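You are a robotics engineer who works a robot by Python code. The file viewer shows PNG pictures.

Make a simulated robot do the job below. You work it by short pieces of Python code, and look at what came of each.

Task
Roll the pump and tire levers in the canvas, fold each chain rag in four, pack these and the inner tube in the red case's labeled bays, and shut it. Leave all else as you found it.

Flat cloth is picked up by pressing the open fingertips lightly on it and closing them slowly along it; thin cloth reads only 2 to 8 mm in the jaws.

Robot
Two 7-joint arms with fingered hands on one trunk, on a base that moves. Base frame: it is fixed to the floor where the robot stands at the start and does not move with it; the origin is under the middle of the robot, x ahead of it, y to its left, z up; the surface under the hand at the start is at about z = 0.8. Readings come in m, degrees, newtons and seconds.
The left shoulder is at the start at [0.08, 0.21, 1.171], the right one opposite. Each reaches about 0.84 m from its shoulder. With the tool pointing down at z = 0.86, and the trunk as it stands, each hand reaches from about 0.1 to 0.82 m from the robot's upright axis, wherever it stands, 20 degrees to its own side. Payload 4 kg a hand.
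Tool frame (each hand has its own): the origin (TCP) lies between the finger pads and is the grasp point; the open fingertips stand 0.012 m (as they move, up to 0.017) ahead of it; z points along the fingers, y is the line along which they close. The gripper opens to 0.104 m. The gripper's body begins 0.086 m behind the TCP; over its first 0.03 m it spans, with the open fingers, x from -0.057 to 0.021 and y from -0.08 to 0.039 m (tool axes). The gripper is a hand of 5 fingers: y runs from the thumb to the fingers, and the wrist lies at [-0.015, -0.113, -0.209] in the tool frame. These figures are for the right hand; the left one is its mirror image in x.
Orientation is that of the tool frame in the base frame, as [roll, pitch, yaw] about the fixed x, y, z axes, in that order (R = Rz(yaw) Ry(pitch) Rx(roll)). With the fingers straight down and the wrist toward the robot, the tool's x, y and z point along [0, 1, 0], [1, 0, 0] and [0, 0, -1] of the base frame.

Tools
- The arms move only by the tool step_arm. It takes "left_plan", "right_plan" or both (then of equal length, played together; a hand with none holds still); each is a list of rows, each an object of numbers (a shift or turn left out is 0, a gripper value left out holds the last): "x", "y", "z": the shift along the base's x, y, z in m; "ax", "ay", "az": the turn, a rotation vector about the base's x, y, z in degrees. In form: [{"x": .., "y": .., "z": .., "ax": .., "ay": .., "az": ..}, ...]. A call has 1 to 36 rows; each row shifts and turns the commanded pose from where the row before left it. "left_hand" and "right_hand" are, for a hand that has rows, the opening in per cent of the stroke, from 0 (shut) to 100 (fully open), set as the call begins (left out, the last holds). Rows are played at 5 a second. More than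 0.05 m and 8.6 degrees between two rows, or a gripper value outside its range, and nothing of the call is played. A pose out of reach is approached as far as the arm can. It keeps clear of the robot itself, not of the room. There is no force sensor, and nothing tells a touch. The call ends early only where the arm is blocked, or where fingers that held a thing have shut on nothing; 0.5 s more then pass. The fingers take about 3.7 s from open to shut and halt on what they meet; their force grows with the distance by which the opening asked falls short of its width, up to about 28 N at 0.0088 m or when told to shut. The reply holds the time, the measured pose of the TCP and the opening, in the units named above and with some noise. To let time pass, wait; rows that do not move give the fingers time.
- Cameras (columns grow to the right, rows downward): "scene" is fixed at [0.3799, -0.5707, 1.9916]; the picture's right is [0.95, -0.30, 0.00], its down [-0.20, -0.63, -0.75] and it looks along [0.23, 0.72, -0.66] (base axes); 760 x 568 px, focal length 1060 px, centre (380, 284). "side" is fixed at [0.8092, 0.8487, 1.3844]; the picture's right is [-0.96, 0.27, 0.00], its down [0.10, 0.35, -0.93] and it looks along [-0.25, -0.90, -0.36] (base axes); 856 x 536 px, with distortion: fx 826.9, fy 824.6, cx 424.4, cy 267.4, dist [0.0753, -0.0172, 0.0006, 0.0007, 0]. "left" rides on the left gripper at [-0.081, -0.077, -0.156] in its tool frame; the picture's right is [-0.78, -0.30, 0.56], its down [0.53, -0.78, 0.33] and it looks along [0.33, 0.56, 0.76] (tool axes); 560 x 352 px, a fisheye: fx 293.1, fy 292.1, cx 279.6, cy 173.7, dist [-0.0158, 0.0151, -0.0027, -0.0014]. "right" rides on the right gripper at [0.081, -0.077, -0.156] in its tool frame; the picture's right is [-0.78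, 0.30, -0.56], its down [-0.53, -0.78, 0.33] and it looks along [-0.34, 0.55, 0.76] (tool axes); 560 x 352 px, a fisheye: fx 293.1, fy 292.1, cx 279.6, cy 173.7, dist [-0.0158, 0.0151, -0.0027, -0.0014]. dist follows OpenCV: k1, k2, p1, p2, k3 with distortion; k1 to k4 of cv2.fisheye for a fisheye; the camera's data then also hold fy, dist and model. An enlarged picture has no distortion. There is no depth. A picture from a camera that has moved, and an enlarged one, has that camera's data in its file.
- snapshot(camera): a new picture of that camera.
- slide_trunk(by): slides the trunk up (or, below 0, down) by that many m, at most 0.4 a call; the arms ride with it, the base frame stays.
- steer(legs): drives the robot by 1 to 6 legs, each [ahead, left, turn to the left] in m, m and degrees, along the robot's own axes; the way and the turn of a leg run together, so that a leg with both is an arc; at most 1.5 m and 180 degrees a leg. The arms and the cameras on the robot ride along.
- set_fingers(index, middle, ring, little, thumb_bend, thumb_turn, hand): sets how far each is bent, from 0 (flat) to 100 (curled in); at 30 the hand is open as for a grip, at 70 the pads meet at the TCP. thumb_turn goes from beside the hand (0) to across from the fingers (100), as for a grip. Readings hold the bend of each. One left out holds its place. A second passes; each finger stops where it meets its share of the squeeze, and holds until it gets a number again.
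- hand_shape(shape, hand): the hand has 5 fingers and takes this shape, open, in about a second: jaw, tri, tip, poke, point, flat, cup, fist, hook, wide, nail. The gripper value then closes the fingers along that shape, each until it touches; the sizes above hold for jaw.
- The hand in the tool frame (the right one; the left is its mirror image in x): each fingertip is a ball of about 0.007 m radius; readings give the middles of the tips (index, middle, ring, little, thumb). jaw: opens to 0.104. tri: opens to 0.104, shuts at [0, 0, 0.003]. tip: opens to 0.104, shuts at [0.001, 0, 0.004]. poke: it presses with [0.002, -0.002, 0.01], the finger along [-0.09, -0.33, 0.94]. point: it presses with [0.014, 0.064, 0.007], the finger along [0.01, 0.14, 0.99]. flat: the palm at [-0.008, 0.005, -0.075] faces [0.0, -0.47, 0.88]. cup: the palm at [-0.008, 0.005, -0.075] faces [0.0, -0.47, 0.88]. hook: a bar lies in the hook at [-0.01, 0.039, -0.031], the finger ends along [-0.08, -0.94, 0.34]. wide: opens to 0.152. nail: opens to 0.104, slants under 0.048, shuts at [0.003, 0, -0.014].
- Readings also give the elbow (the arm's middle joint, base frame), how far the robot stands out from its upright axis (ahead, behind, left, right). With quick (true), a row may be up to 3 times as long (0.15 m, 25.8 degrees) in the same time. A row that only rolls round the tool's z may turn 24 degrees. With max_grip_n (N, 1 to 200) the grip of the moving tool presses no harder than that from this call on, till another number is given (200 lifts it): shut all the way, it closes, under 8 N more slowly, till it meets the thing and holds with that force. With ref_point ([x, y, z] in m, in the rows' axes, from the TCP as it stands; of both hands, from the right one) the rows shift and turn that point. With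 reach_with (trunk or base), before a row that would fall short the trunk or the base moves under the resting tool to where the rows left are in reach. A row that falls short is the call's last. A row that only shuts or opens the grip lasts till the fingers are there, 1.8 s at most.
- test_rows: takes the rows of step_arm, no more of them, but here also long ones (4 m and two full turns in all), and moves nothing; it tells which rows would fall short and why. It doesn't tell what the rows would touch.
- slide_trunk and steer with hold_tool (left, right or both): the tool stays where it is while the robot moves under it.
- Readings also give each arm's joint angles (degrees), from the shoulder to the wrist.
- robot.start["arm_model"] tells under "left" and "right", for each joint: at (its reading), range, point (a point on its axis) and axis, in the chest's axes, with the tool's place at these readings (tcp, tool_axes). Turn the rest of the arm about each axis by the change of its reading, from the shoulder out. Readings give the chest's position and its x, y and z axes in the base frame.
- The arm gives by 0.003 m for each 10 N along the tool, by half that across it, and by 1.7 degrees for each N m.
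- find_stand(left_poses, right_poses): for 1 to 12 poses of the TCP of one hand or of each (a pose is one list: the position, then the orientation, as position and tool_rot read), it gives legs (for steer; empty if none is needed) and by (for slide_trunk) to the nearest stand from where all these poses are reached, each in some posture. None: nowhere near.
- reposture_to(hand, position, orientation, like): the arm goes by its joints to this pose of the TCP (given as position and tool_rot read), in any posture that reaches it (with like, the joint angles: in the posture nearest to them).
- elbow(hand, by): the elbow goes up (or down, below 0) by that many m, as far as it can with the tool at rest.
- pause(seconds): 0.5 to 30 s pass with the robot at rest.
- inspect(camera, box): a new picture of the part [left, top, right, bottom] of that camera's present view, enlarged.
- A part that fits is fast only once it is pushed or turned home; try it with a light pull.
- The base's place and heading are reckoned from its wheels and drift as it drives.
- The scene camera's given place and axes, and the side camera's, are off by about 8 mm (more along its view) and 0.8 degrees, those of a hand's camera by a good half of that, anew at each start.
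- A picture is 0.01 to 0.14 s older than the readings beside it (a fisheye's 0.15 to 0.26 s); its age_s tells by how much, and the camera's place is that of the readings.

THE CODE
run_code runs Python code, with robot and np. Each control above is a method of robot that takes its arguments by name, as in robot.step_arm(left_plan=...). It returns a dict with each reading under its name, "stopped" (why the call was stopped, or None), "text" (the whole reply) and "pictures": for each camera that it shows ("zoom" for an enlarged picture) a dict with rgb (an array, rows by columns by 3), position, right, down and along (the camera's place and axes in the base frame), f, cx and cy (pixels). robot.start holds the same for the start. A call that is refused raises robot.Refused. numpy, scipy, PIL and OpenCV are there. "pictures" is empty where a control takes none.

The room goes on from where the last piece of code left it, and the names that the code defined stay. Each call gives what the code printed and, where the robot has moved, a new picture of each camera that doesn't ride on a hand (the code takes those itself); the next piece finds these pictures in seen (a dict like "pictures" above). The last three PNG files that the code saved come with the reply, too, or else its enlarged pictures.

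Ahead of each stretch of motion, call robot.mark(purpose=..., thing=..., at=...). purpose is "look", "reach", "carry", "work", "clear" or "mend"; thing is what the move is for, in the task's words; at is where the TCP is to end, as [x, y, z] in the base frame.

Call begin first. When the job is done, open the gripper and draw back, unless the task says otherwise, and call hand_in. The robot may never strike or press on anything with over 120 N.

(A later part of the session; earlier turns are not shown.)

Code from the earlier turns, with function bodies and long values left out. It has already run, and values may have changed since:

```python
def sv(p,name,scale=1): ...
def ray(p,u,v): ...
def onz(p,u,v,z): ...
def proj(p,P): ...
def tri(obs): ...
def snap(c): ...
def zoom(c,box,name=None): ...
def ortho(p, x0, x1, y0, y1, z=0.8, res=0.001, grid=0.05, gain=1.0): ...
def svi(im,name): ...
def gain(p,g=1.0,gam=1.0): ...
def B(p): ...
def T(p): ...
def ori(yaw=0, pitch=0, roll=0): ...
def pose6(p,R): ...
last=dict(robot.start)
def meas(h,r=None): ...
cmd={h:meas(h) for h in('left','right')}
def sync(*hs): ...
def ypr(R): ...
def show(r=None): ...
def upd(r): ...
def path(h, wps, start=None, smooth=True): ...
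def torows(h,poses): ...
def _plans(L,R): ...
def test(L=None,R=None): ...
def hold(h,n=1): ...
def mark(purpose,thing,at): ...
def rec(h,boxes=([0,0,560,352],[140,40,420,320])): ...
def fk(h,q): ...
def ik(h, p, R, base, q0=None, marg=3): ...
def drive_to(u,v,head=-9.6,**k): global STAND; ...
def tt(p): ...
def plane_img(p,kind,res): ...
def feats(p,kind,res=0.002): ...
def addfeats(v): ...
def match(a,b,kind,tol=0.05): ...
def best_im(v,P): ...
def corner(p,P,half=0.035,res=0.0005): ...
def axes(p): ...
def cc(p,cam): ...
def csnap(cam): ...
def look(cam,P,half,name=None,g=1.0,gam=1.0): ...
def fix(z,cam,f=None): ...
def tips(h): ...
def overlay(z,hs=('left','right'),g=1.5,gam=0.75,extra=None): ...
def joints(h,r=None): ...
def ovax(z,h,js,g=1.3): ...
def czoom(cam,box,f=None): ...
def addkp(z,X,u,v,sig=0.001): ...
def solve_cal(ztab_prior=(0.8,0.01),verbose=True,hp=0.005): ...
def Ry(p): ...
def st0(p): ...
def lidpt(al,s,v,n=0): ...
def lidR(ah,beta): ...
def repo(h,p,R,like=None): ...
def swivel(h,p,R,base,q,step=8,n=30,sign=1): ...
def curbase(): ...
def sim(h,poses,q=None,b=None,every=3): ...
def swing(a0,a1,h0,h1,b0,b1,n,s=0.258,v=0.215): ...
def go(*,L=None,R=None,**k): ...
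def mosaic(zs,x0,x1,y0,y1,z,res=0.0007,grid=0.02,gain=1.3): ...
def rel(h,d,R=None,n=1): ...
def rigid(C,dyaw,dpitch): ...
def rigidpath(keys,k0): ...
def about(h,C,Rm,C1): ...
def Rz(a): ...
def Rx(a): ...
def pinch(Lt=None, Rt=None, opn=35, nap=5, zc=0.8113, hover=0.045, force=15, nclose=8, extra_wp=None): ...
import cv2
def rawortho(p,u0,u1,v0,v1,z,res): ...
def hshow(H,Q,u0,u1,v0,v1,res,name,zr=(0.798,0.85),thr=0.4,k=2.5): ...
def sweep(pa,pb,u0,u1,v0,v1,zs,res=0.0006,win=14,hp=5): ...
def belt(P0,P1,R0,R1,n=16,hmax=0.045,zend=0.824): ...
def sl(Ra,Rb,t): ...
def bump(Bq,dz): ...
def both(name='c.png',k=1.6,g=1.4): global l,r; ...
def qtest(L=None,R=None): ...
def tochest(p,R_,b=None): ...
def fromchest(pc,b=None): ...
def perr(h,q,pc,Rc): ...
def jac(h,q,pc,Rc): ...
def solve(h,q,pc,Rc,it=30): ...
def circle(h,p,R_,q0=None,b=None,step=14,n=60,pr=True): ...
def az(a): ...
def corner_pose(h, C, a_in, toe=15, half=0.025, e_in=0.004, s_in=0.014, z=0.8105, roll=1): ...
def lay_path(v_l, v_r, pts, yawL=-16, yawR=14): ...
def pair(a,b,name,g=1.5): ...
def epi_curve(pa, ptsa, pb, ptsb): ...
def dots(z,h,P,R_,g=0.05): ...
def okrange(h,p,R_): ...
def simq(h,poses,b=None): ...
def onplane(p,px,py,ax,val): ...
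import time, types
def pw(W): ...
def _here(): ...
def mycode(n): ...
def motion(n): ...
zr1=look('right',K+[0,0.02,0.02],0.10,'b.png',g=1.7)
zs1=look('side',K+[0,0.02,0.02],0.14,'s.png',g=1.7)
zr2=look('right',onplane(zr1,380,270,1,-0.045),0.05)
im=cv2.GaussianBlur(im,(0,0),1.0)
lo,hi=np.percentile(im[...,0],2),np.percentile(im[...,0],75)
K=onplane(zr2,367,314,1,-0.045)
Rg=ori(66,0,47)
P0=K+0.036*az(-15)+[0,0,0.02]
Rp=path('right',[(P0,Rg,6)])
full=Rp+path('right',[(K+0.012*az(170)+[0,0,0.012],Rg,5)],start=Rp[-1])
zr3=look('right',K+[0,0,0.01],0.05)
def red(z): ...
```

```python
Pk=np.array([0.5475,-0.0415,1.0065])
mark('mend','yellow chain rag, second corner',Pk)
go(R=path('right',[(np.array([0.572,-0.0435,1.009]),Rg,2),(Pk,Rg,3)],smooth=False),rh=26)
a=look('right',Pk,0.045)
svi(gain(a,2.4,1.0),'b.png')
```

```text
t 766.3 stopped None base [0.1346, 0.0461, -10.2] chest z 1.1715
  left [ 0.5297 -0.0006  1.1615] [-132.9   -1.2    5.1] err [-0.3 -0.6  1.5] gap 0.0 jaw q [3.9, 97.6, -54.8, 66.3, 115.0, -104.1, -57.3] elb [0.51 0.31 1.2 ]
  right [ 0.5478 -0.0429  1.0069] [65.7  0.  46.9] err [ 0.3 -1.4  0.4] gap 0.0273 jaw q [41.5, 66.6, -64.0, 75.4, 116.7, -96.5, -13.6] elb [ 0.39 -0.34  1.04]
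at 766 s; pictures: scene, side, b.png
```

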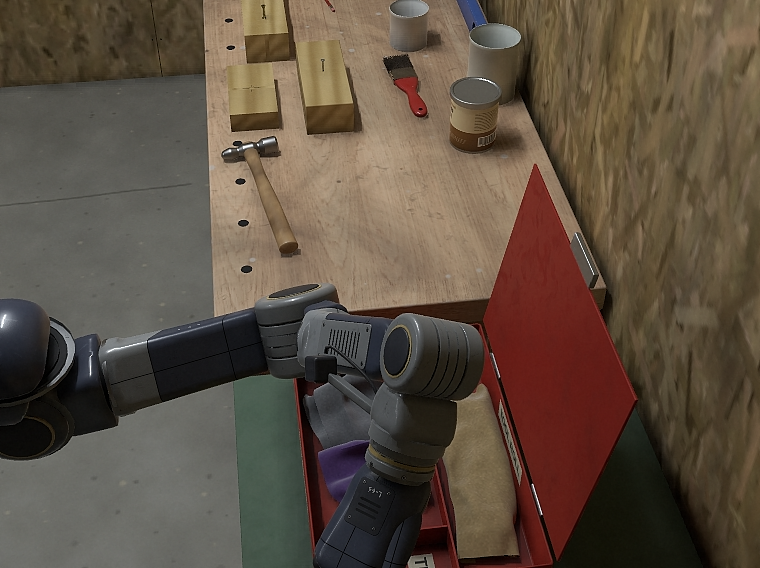

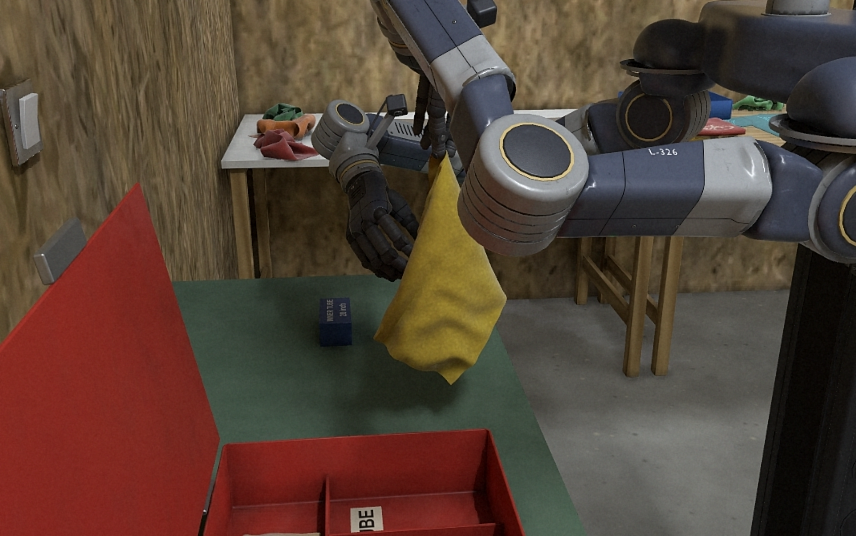

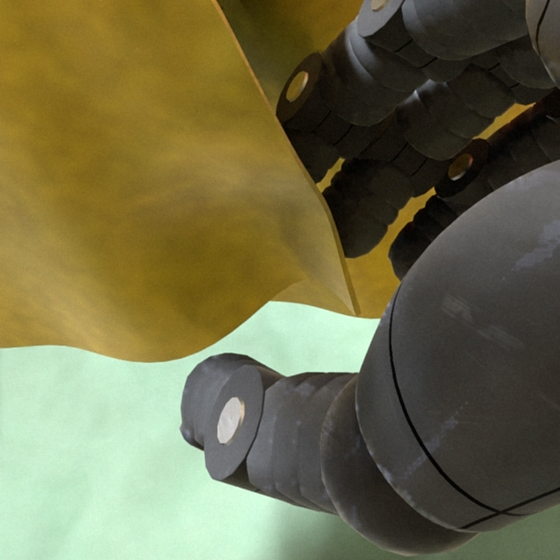

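```python
go(R=hold('right',5),rh=0,max_grip_n=15)
a=look('right',Pk,0.045)
svi(gain(a,2.4,1.0),'b.png'); print(last['right_fingertips'])
```

```text
t 768.5 stopped None base [0.1346, 0.0461, -10.2] chest z 1.1715
  left [ 0.53   -0.0005  1.1614] [-132.9   -1.2    5.1] err [ 0.  -0.5  1.4] gap 0.0 jaw q [3.9, 97.6, -54.8, 66.4, 115.0, -104.1, -57.3] elb [0.51 0.31 1.2 ]
  right [ 0.5481 -0.0429  1.0069] [65.8 -0.  46.9] err [ 0.6 -1.4  0.4] gap 0.0 jaw q [41.4, 66.6, -63.9, 75.2, 116.7, -96.5, -13.7] elb [ 0.39 -0.34  1.04]
[[0.0098, 0.0034, 0.0044], [-0.0112, 0.0025, 0.0049], [-0.0277, -0.0005, -0.0003], [-0.0427, 0.0009, -0.0123], [0.0008, -0.0057, 0.0035]]
at 769 s; pictures: scene, side, b.png
```

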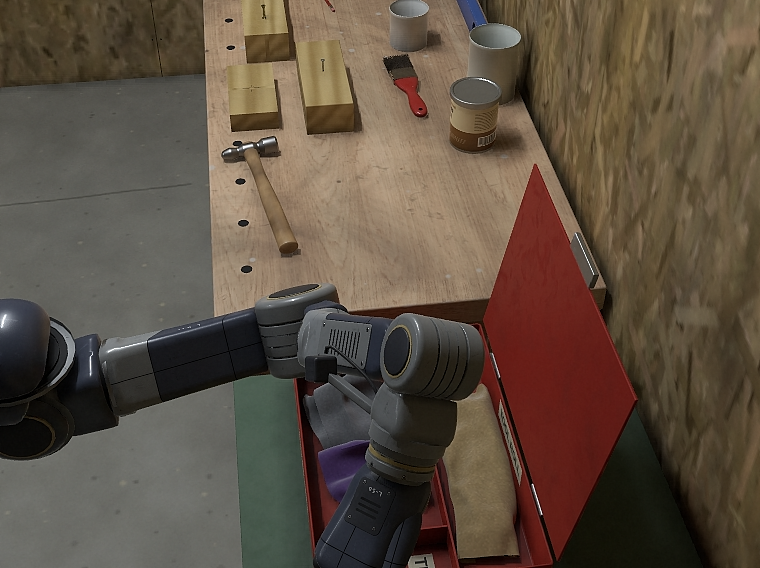

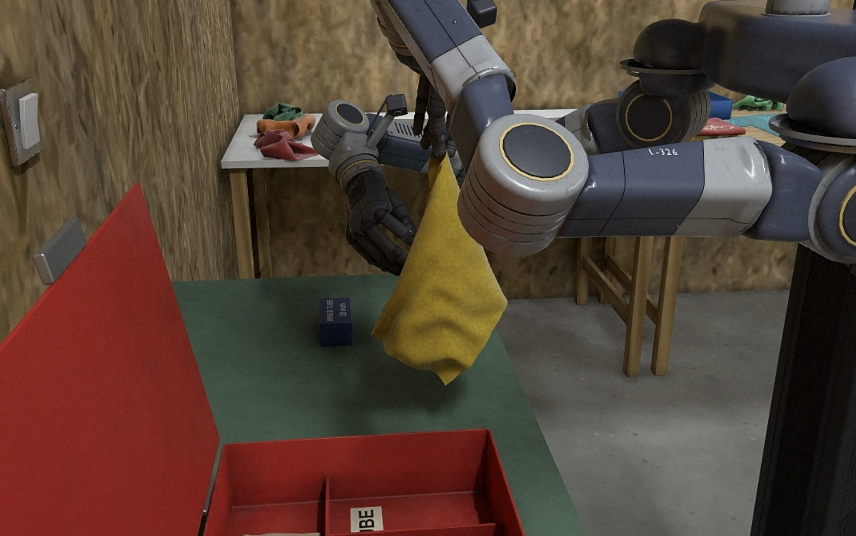

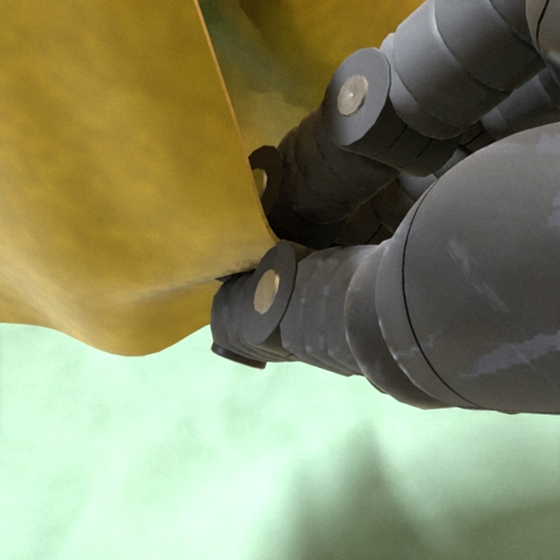

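```python
L0=cmd['left'][0].copy(); R0=cmd['right'][0].copy(); print(np.linalg.norm(L0-R0))
Rp=path('right',[([0.56,-0.115,1.065],ori(45,2,30),7),([0.575,-0.16,1.135],ori(22,6,10),7),([0.59,-0.17,1.20],ori(3,12,-8),7)])
off=path('left',[([-0.015,0.12,0.095],ori(-98,0,0),7),([-0.015,0.153,0.0],ori(-62,2,-12),7),([-0.025,0.133,-0.07],ori(-30,0,-33),7)],start=(L0-R0,cmd['left'][1]))
Lp=[(a_[0]+o[0],o[1]) for a_,o in zip(Rp,off)]
print(np.round([np.linalg.norm(o[0]) for o in off],3))
qtest(L=Lp,R=Rp); sim('right',Rp,every=7); sim('left',Lp,every=7)
```

```text
0.15997109113836783
[0.158 0.157 0.156 0.156 0.155 0.155 0.154 0.153 0.151 0.151 0.151 0.152 0.153 0.154 0.154 0.154 0.155 0.155 0.154 0.154 0.152]
every row is in reach
   6 [ 0.56  -0.115  1.065] [ 59.  73. -58.  93. 108. -89.  -1.] elb [ 0.33 -0.4   1.07] wr [ 0.55 -0.28  1.24]
   13 [ 0.575 -0.16   1.135] [ 68.  88. -52. 107.  94. -83.  21.] elb [ 0.29 -0.43  1.15] wr [ 0.46 -0.26  1.33]
   20 [ 0.59 -0.17  1.2 ] [ 65. 109. -52. 110.  82. -89.  43.] elb [ 0.31 -0.41  1.26] wr [ 0.43 -0.17  1.38]
   6 [0.545 0.005 1.16 ] [ 13.  98. -57.  77. 109. -91. -25.] elb [0.49 0.35 1.2 ] wr [0.57 0.11 1.37]
   13 [ 0.56  -0.007  1.135] [ 19.  96. -63.  87.  99. -77.  14.] elb [0.48 0.39 1.2 ] wr [0.55 0.13 1.33]
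   20 [ 0.565 -0.037  1.13 ] [ 22.  94. -67.  95.  89. -65.  57.] elb [0.48 0.4  1.18] wr [0.53 0.13 1.3 ]
at 769 s; pictures: scene, side
```

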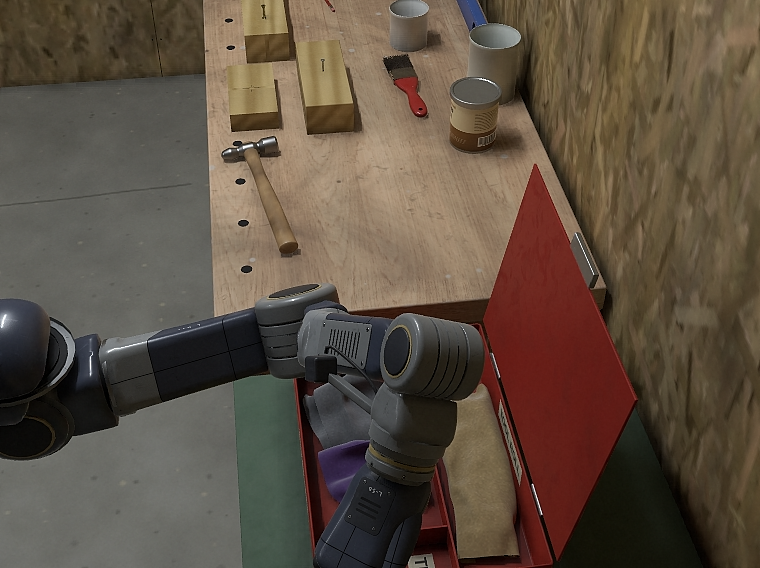

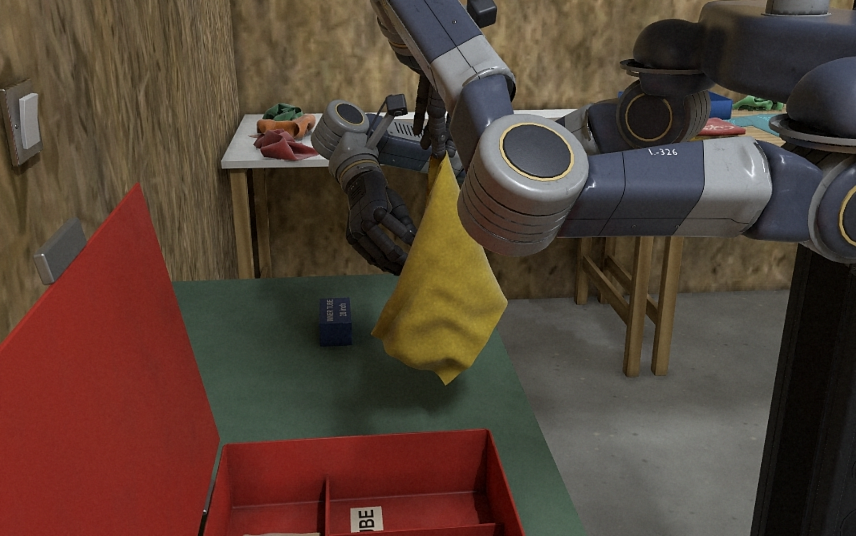

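```python
Rp=path('right',[([0.562,-0.105,1.065],ori(45,2,30),7),([0.585,-0.14,1.135],ori(22,6,10),7),([0.605,-0.15,1.205],ori(3,12,-8),7)])
Lp=[(a_[0]+o[0],o[1]) for a_,o in zip(Rp,off)]
mark('mend','yellow chain rag, hang it from the right hand',Rp[-1][0])
go(L=Lp,R=Rp)
sz0=look('side',[0.60,-0.08,1.03],0.2,'s.png',g=1.6)
zl=look('left',[0.60,-0.10,1.03],0.15); zr=look('right',[0.60,-0.09,1.05],0.15); pair(zl,zr,'b.png',1.6)
```

```text
t 774.3 stopped None base [0.1346, 0.0462, -10.2] chest z 1.1726
  left [ 0.5796 -0.0175  1.1365] [-30.3  -0.  -32.9] err [-0.4 -0.5  1.5] gap 0.0 jaw q [25.1, 94.1, -65.8, 93.6, 91.7, -66.0, 52.4] elb [0.47 0.42 1.19]
  right [ 0.6062 -0.1507  1.2046] [ 2.8 12.1 -7.7] err [ 1.2 -0.7 -0.4] gap 0.0 jaw q [49.5, 99.6, -45.1, 106.8, 68.4, -103.6, 40.9] elb [ 0.38 -0.38  1.21]
at 775 s; pictures: scene, side, s.png, b.png
```

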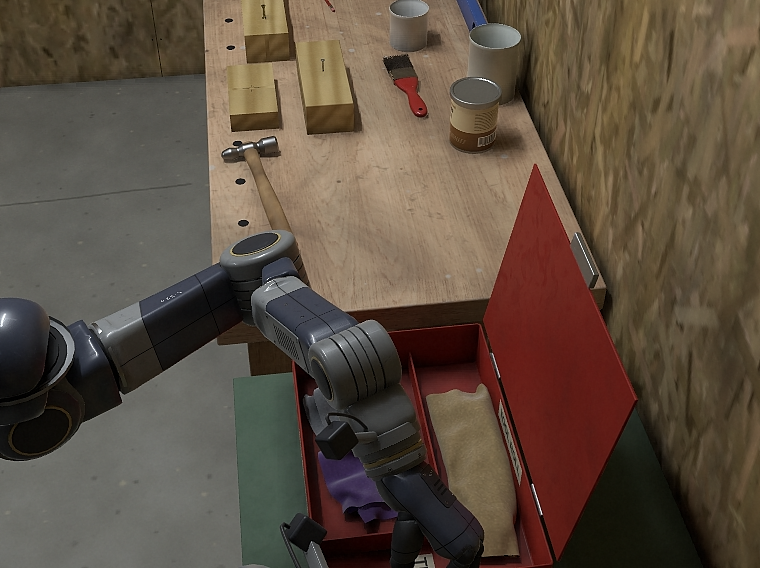

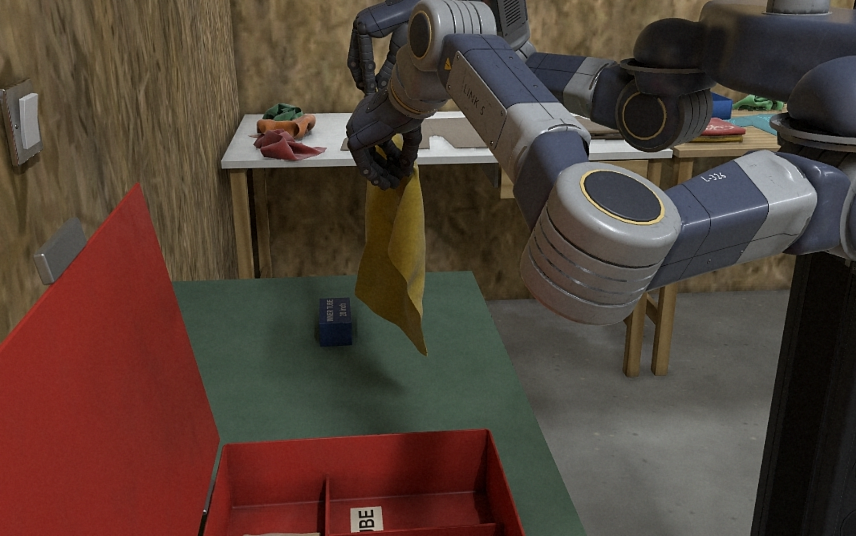

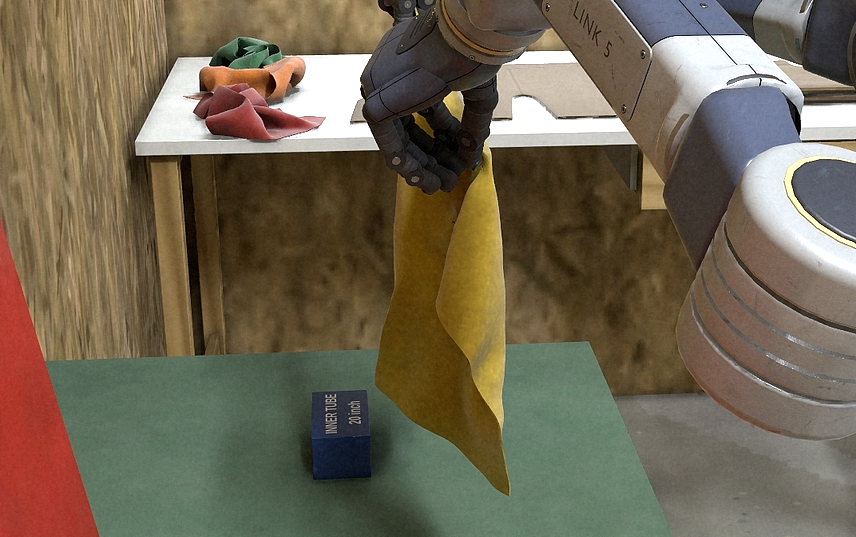

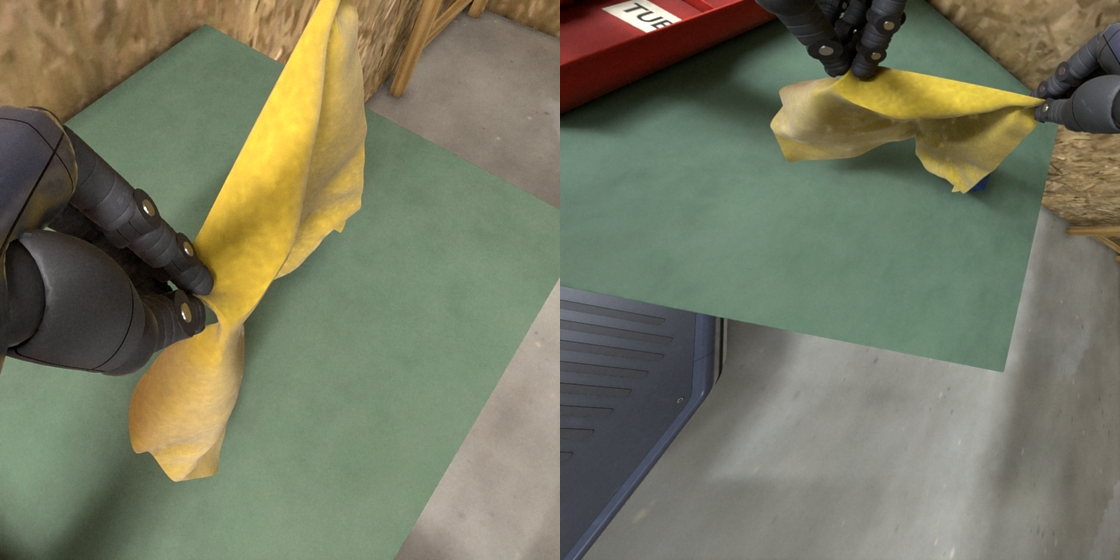

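```python
Lp=hold('left',3)+path('left',[([0.575,0.015,1.12],ori(-25,0,-36),3),([0.565,0.0,0.975],ori(5,0,-50),9)])
qtest(L=Lp); sim('left',Lp,every=5)
mark('mend','yellow chain rag, take its own corner with the left hand',Lp[-1][0])
go(L=Lp,lh=28)
time.sleep(3.0)
zl=look('left',[0.60,-0.13,0.98],0.13,'a.png',g=1.6)
sz=look('side',[0.60,-0.13,1.0],0.2,'s.png',g=1.6)
zr=look('right',[0.60,-0.13,1.0],0.12,'b.png',g=1.6)
```

```text
every row is in reach
   4 [0.577 0.01  1.127] [ 31.  91. -66.  99.  91. -65.  55.] elb [0.45 0.44 1.17] wr [0.53 0.18 1.29]
   9 [0.57  0.014 1.075] [ 38.  83. -75. 113.  68. -56.  82.] elb [0.43 0.47 1.13] wr [0.48 0.18 1.22]
   14 [0.565 0.    0.975] [ 38.  60. -93. 120.  22. -57. 111.] elb [0.4  0.45 1.03] wr [0.43 0.16 1.1 ]
t 781.8 stopped None base [0.1346, 0.0461, -10.2] chest z 1.172
  left [0.5643 0.     0.976 ] [  5.1  -0.2 -49.9] err [-0.7  0.   1. ] gap 0.0304 jaw q [37.6, 60.3, -91.9, 120.2, 22.4, -58.3, 110.7] elb [0.4  0.45 1.02]
  right [ 0.6058 -0.151   1.2052] [ 2.9 11.8 -8. ] err [ 0.8 -1.   0.2] gap 0.0 jaw q [49.4, 100.0, -45.2, 106.5, 68.6, -103.8, 40.5] elb [ 0.38 -0.38  1.21]
at 786 s; pictures: scene, side, a.png, s.png, b.png
```

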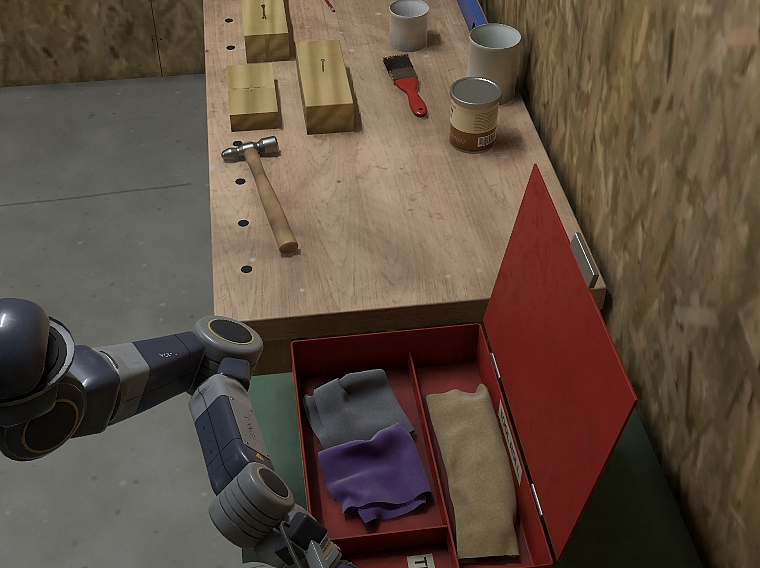

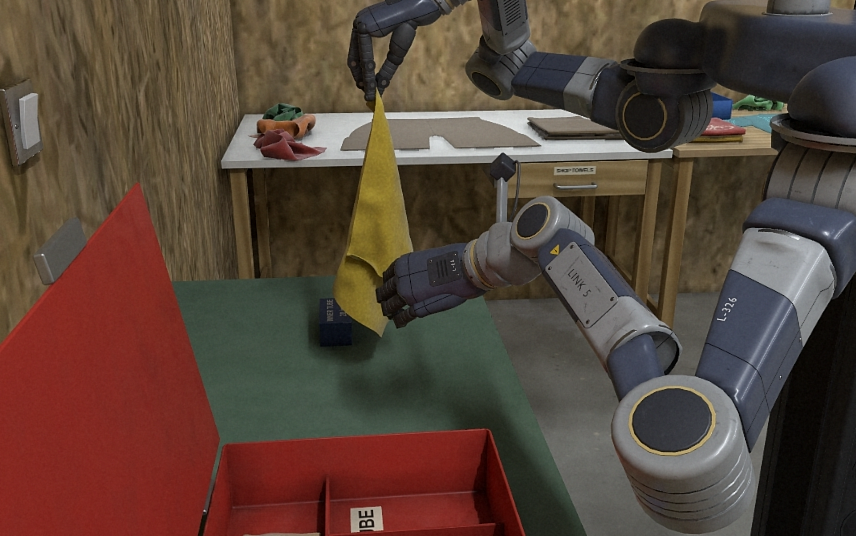

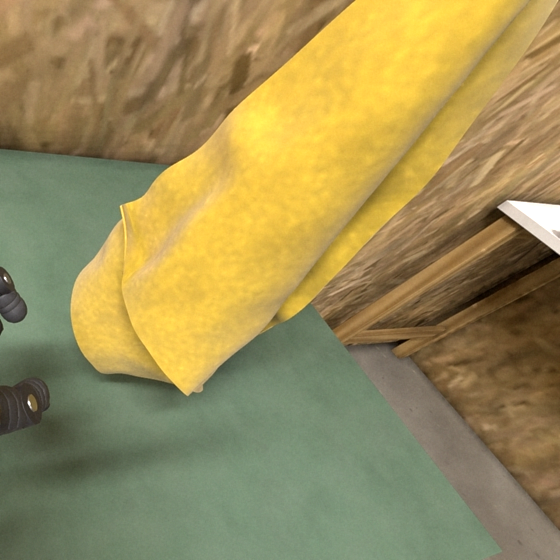

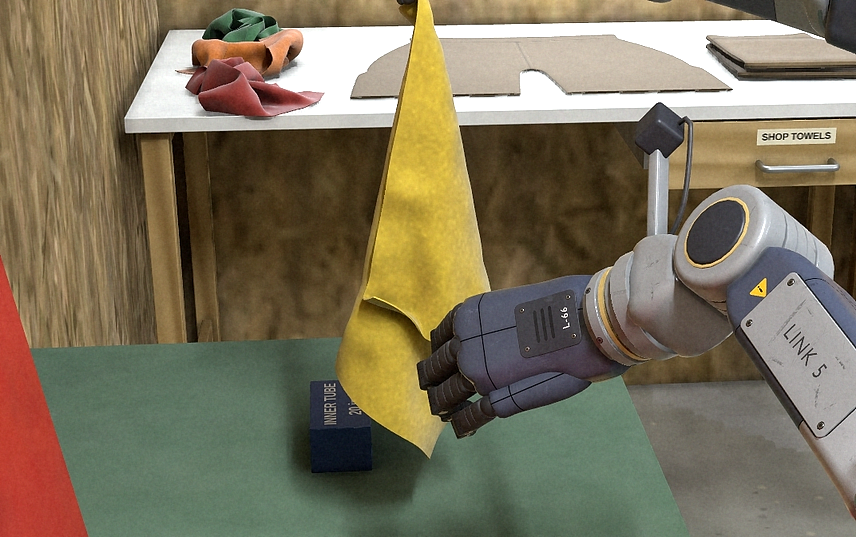

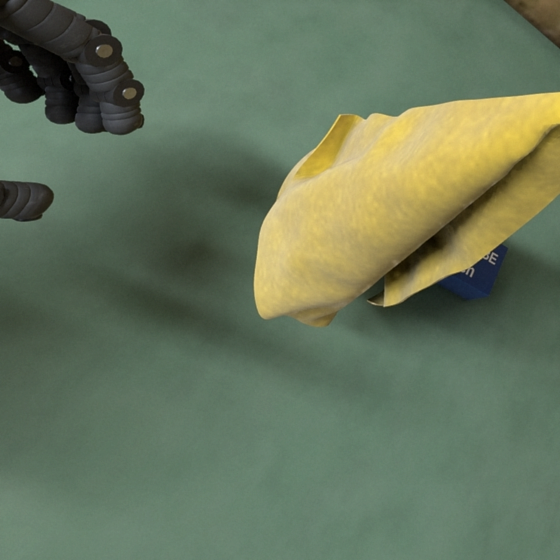

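```python
z1=look('left',[0.63,-0.10,0.95],0.06); z2=look('right',[0.62,-0.10,0.96],0.06); z3=look('side',[0.62,-0.10,0.95],0.06)
pair(z1,z2,'b.png',1.5); svi(gain(z3,1.5,1.0),'s.png')
print(tri([(zl,121,206),(sz,365,297),(zr,342,115)]), tri([(zl,121,206),(zr,342,115)]))
print('bottom',epi_curve(zl,[(125,240),(122,280),(138,335),(165,370),(188,395)],zr,[(342,115),(320,145),(295,170),(275,200),(258,240),(254,290),(262,318)]))
```

```text
(array([ 0.646 , -0.0855,  0.9956]), array([0.0023, 0.001 , 0.0029])) (array([ 0.6435, -0.0844,  0.9985]), array([0.0022, 0.0022]))
bottom [(array([ 0.6311, -0.0877,  0.984 ]), 0.0001), (array([ 0.6136, -0.0875,  0.9657]), 0.0001), (array([ 0.5826, -0.0949,  0.9485]), 0.0004), (array([ 0.5609, -0.1081,  0.9418]), 0.0001), (array([ 0.547 , -0.1233,  0.9332]), 0.0003)]
at 789 s; pictures: b.png, s.png
```

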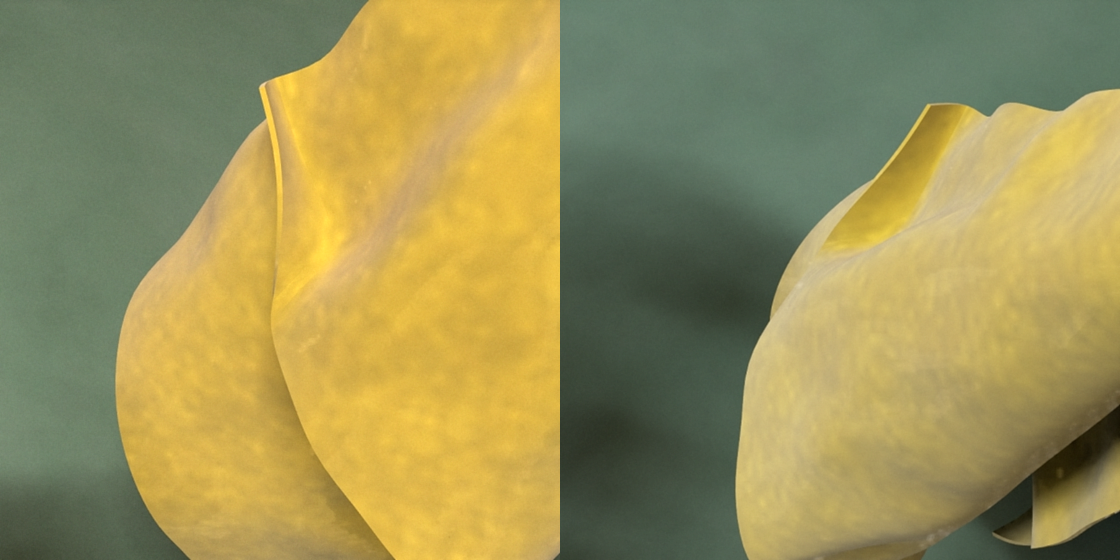

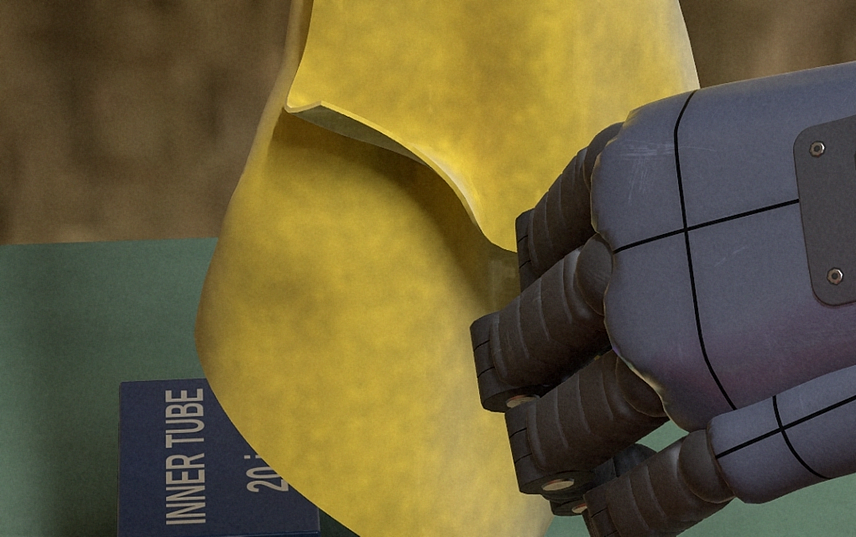

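```python
print('tip',tri([(z1,262,87),(z2,928-560,104),(z3,322,103)]))
print('top edge (left/side)',epi_curve(z1,[(275,78),(300,71),(322,60),(345,30),(368,2)],z3,[(322,103),(300,109),(286,108),(295,80),(305,40),(312,0)]))
print('top edge (right/side)',epi_curve(z2,[(385,104),(405,105),(428,115),(450,102),(498,111),(530,94)],z3,[(322,103),(300,109),(286,108),(295,80),(305,40),(312,0)]))
print('side edge',epi_curve(z1,[(272,125),(278,170),(278,230),(272,310),(285,380),(315,455)],z3,[(322,103),(380,130),(420,155),(455,195),(482,235),(515,250)]))
```

```text
tip (array([ 0.643 , -0.0819,  0.9978]), array([0.0008, 0.0005, 0.0011]))
top edge (left/side) [(array([ 0.649 , -0.0891,  0.9962]), 0.0), (array([ 0.6473, -0.0927,  0.9999]), 0.0001), (array([ 0.646 , -0.0952,  1.0041]), 0.0), (array([ 0.6441, -0.0945,  1.0135]), 0.0001), (array([ 0.6444, -0.0961,  1.0177]), 0.0024)]
top edge (right/side) [(array([ 0.6476, -0.0855,  0.9944]), 0.0001), (array([ 0.6476, -0.0892,  1.0005]), 0.0), (array([ 0.6452, -0.0948,  1.0076]), 0.0), (array([ 0.6452, -0.0958,  1.0164]), 0.0018), (array([ 0.6479, -0.1068,  1.0146]), 0.0053), (array([ 0.6515, -0.1096,  1.0163]), 0.0097)]
side edge [(array([ 0.6378, -0.0852,  0.9931]), 0.0001), (array([ 0.6292, -0.0854,  0.9883]), 0.0), (array([ 0.6195, -0.0853,  0.9803]), 0.0001), (array([ 0.6099, -0.0873,  0.9655]), 0.0001), (array([ 0.5999, -0.0917,  0.956 ]), 0.0014), (array([ 0.5942, -0.1046,  0.9457]), 0.0082)]
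at 789 s; pictures: none, as the robot has not moved
```

```python
print('lobe',epi_curve(z1,[(262,125),(220,172),(180,238),(130,295),(116,380),(140,480)],z3,[(292,0),(284,90),(265,130),(230,200),(205,280),(194,335),(210,385),(260,450),(330,510)]))
print('lobe r',epi_curve(z2,[(305,185),(260,215),(225,260),(211,310)],z3,[(292,0),(284,90),(265,130),(230,200),(205,280),(194,335),(210,385),(260,450),(330,510)]))
print(z1['position'],z2['position'],z3['position'])
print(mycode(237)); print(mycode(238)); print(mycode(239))
```

```text
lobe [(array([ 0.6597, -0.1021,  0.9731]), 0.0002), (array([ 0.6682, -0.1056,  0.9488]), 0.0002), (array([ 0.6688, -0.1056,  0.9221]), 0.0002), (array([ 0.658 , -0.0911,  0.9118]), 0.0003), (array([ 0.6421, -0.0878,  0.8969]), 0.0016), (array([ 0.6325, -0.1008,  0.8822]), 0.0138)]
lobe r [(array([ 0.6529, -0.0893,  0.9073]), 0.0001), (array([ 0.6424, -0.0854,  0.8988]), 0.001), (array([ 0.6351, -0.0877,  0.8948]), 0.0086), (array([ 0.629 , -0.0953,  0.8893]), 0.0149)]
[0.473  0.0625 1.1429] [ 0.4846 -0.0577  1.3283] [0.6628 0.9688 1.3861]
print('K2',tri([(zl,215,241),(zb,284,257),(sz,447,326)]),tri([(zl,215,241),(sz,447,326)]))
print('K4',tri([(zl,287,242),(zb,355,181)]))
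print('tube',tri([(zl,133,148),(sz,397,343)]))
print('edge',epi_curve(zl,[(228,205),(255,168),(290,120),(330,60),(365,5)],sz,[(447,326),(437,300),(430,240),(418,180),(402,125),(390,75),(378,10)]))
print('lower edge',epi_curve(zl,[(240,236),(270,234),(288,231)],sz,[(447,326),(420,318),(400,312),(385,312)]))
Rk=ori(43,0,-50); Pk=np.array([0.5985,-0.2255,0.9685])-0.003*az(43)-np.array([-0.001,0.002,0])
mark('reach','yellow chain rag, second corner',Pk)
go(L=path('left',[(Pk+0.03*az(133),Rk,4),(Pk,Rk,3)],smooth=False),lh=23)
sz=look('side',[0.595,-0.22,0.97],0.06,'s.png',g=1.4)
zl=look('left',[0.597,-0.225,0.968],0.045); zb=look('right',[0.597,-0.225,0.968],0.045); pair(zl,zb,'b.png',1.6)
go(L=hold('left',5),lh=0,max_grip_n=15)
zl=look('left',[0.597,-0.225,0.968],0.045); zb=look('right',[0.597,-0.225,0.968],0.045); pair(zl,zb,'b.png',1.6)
at 789 s; pictures: none, as the robot has not moved
```

```python
pr,Rr0=cmd['right'][0].copy(),cmd['right'][1].copy()
TH=65
Rr=Rz(TH)@Rr0
Rp=path('right',[(pr,Rz(TH/2)@Rr0,7),(pr,Rr,8)])
Kc=np.array([0.646,-0.093,0.997]); K=pr+Rz(TH)@(Kc-pr); print(K)
Rk=ori(-11,0,-50)
Lp=path('left',[(K+0.062*az(72)+[0,0,-0.002],Rk,15)])
qtest(L=Lp,R=Rp); sim('right',Rp,every=8); sim('left',Lp,every=15)
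mark('mend','yellow chain rag, take its own corner with the left hand',Lp[-1][0])
go(L=Lp,R=Rp,lh=26)
time.sleep(3.0)
z1=look('left',K,0.06); z2=look('right',K,0.06); z3=look('side',K,0.07)
pair(z1,z2,'b.png',1.5); svi(gain(z3,1.5,1.0),'s.png')
print(proj(z1,K),proj(z2,K),proj(z3,K))
```

```text
[ 0.5707 -0.0888  0.997 ]
every row is in reach
   7 [ 0.605 -0.15   1.205] [ 52.  88. -36.  98.  86. -95.  -1.] elb [ 0.37 -0.39  1.15] wr [ 0.48 -0.24  1.39]
   14 [ 0.605 -0.15   1.205] [  47.   86.  -33.   83.  101. -101.  -31.] elb [ 0.39 -0.37  1.14] wr [ 0.53 -0.29  1.39]
   14 [ 0.59  -0.03   0.995] [ 34.  74. -90. 106.  52. -38.  90.] elb [0.43 0.45 1.09] wr [0.51 0.16 1.12]
t 792.6 stopped None base [0.1346, 0.0461, -10.2] chest z 1.172
  left [ 0.5892 -0.0297  0.9956] [-10.4  -0.5 -50. ] err [-0.6  0.1  0.6] gap 0.0282 jaw q [33.7, 74.0, -89.6, 106.8, 51.8, -39.3, 90.2] elb [0.44 0.45 1.09]
  right [ 0.6054 -0.1507  1.2053] [67.7 11.9 -7.7] err [ 0.4 -0.7  0.3] gap 0.0 jaw q [48.5, 87.1, -33.9, 83.3, 102.2, -100.3, -30.6] elb [ 0.39 -0.38  1.14]
[[241.9876 258.5017]] [[316.3369 257.7228]] [[428.6416 265.8904]]
at 796 s; pictures: scene, side, b.png, s.png
```

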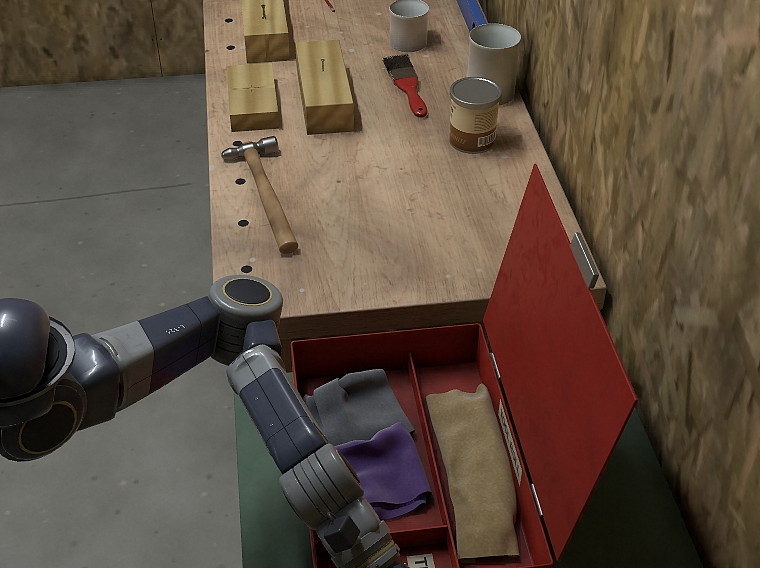

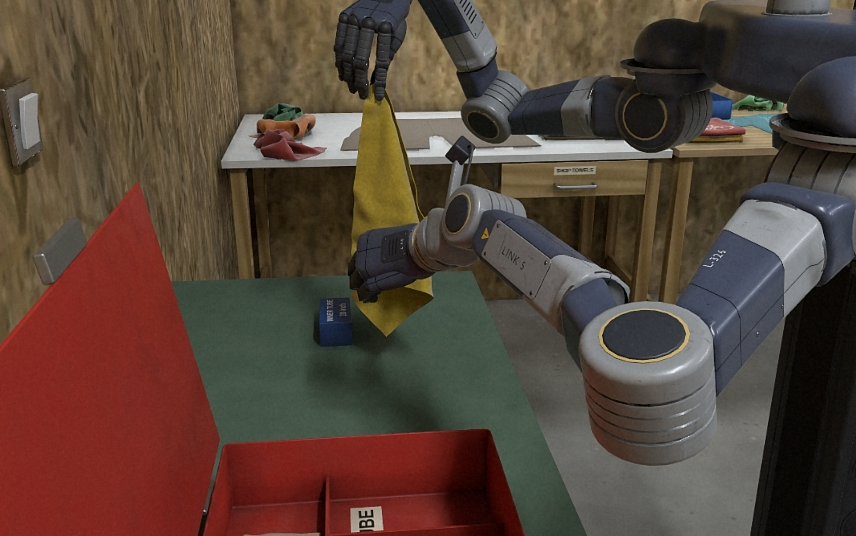

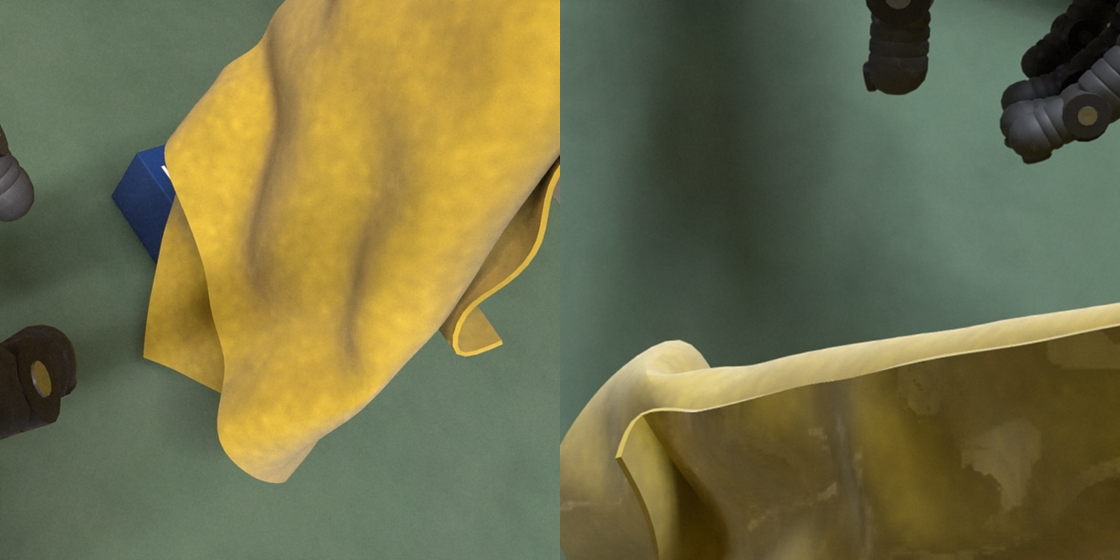

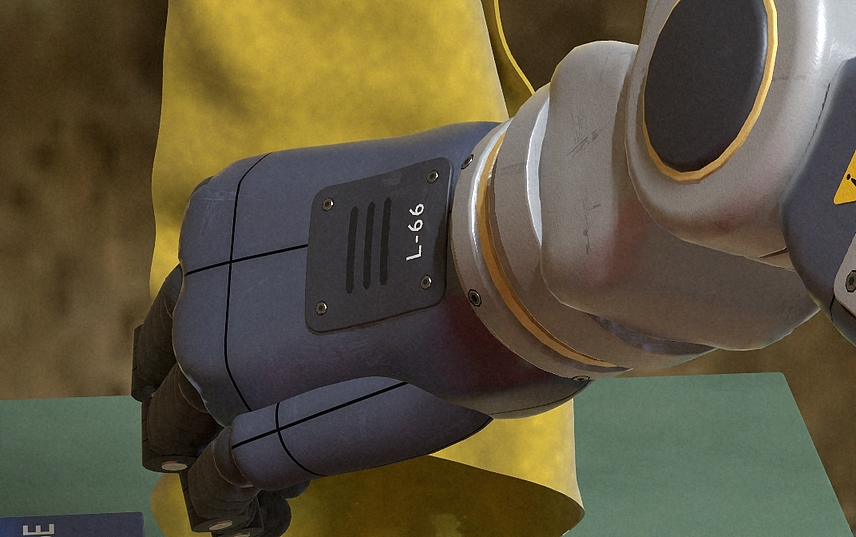

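```python
print('C4',tri([(z1,501,345),(z2,618-560,457)]))
w1=look('left',[0.59,-0.13,1.02],0.14); w2=look('right',[0.59,-0.14,1.02],0.11); w3=look('side',[0.59,-0.13,1.02],0.2)
pair(w1,w2,'b.png',1.5); svi(gain(w3,1.5,1.0),'s.png')
```

```text
C4 (array([ 0.5256, -0.1436,  0.9952]), array([0.0003, 0.0003]))
at 798 s; pictures: b.png, s.png
```

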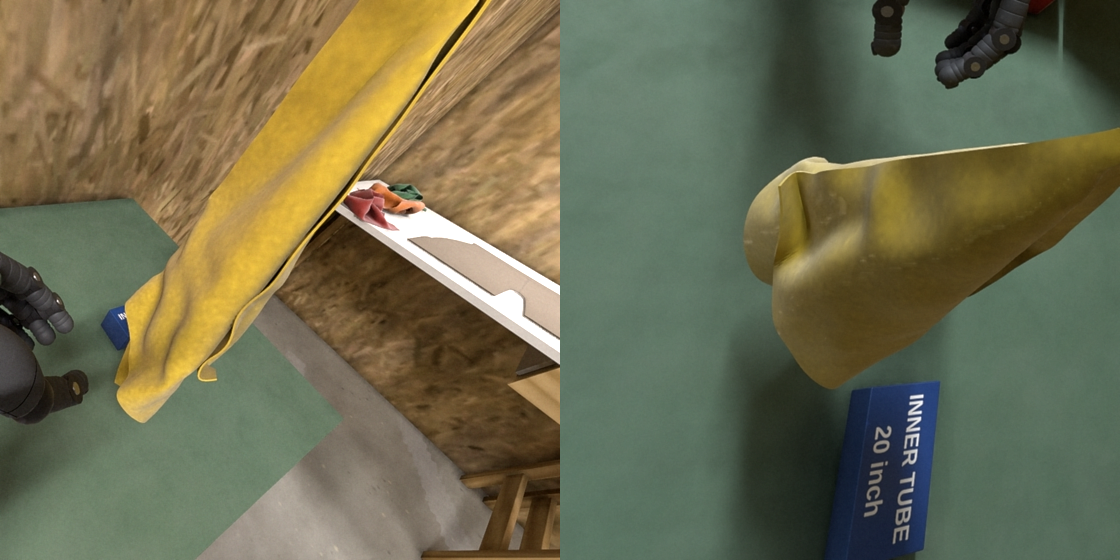

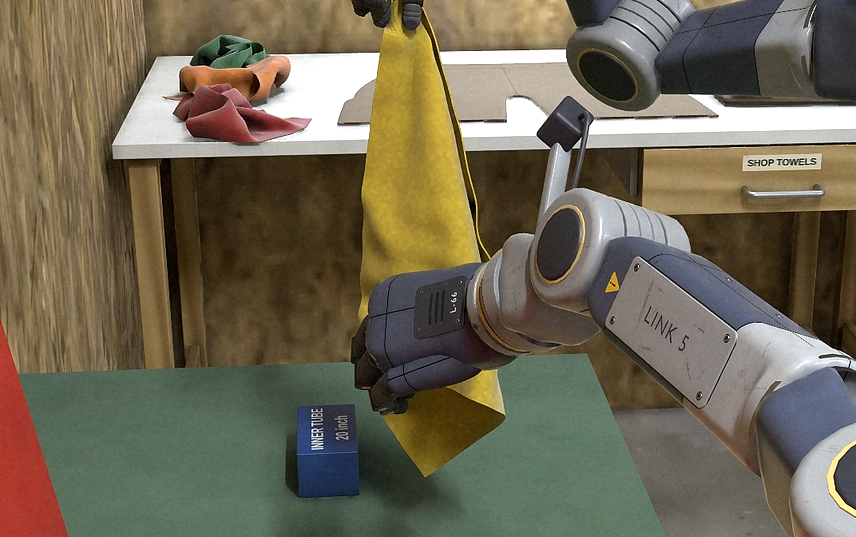

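```python
Kq=np.array([0.535,-0.14,1.0])
z1=look('left',Kq,0.06); z2=look('right',Kq,0.05)
pair(z1,z2,'b.png',1.5)
time.sleep(0.5)
z1b=look('left',Kq,0.06); z2b=look('right',Kq,0.05)
pair(z1b,z2b,'c.png',1.5)
```

```text
at 798 s; pictures: b.png, c.png
```

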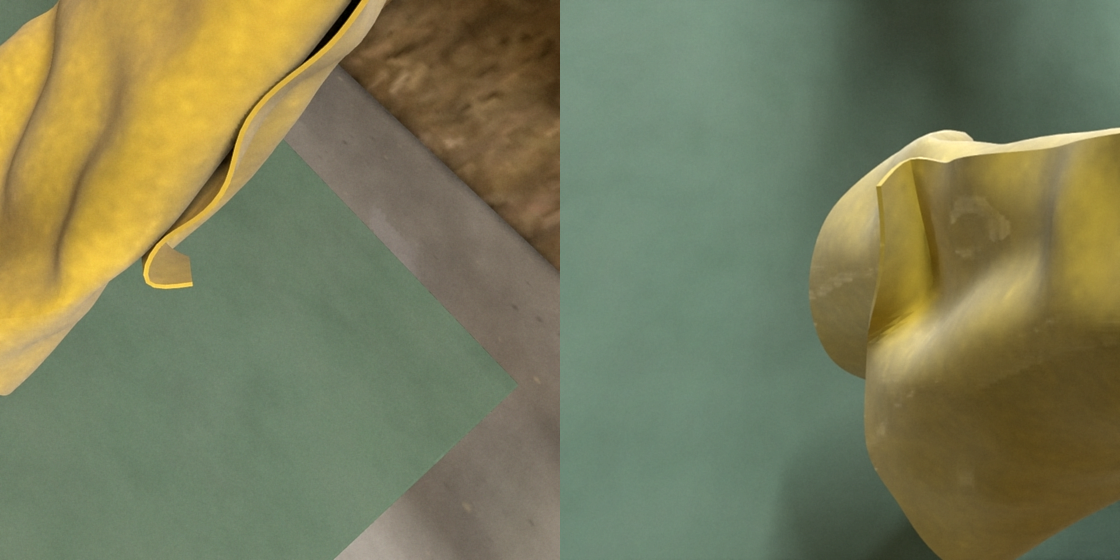

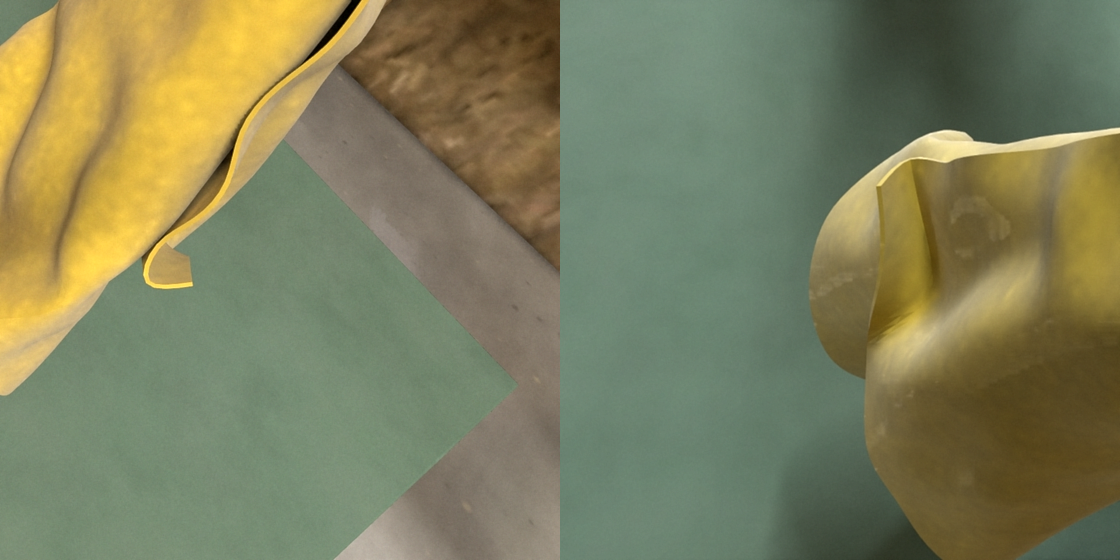

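```python
print('tip',tri([(z1,192,285),(z2,877-560,185)]))
er=[(317,185),(330,168),(352,158),(385,163),(410,156),(470,150),(520,142),(559,137)]
print('top edge',epi_curve(z1,[(165,287),(148,278),(152,252),(185,225),(220,198),(237,150),(258,105),(310,62)],z2,er))
print('side edge',epi_curve(z2,[(319,215),(321,250),(315,295),(308,338)],z1,[(192,285),(191,258),(172,244),(160,240)]))
print('lobe',epi_curve(z2,[(250,250),(270,200),(320,160),(375,132),(420,140),(480,138),(540,130)],z1,[(0,395),(60,340),(110,280),(150,250),(190,205),(230,150),(280,75),(330,25)]))
print(z1['position'],z2['position'])
```

```text
tip (array([ 0.53  , -0.1242,  0.9964]), array([0.0003, 0.0003]))
top edge [(array([ 0.5328, -0.1186,  0.9933]), 0.0), (array([ 0.5368, -0.1156,  0.9933]), 0.0001), (array([ 0.5416, -0.1172,  0.9989]), 0.0001), (array([ 0.5422, -0.1204,  1.0111]), 0.0001), (array([ 0.5423, -0.1229,  1.0232]), 0.0), (array([ 0.5485, -0.1243,  1.0354]), 0.0002), (array([ 0.5536, -0.1257,  1.0472]), 0.0), (array([ 0.5539, -0.1292,  1.0619]), 0.0001)]
side edge [(array([ 0.5328, -0.1308,  0.9931]), 0.0001), (array([ 0.536 , -0.1384,  0.989 ]), 0.0), (array([ 0.5386, -0.1477,  0.9808]), 0.0), (array([ 0.5411, -0.1566,  0.9722]), 0.0001)]
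lobe [(array([ 0.5355, -0.1171,  0.8961]), 0.0003), (array([ 0.5344, -0.1059,  0.9133]), 0.0003), (array([ 0.5367, -0.105 ,  0.9556]), 0.0001), (array([ 0.5413, -0.1069,  0.9917]), 0.0), (array([ 0.5452, -0.1174,  1.021 ]), 0.0001), (array([ 0.552 , -0.1233,  1.0457]), 0.0001), (array([ 0.5567, -0.1284,  1.0715]), 0.0)]
[0.5189 0.0561 1.1619] [ 0.47   -0.2222  1.329 ]
at 798 s; pictures: none, as the robot has not moved
```

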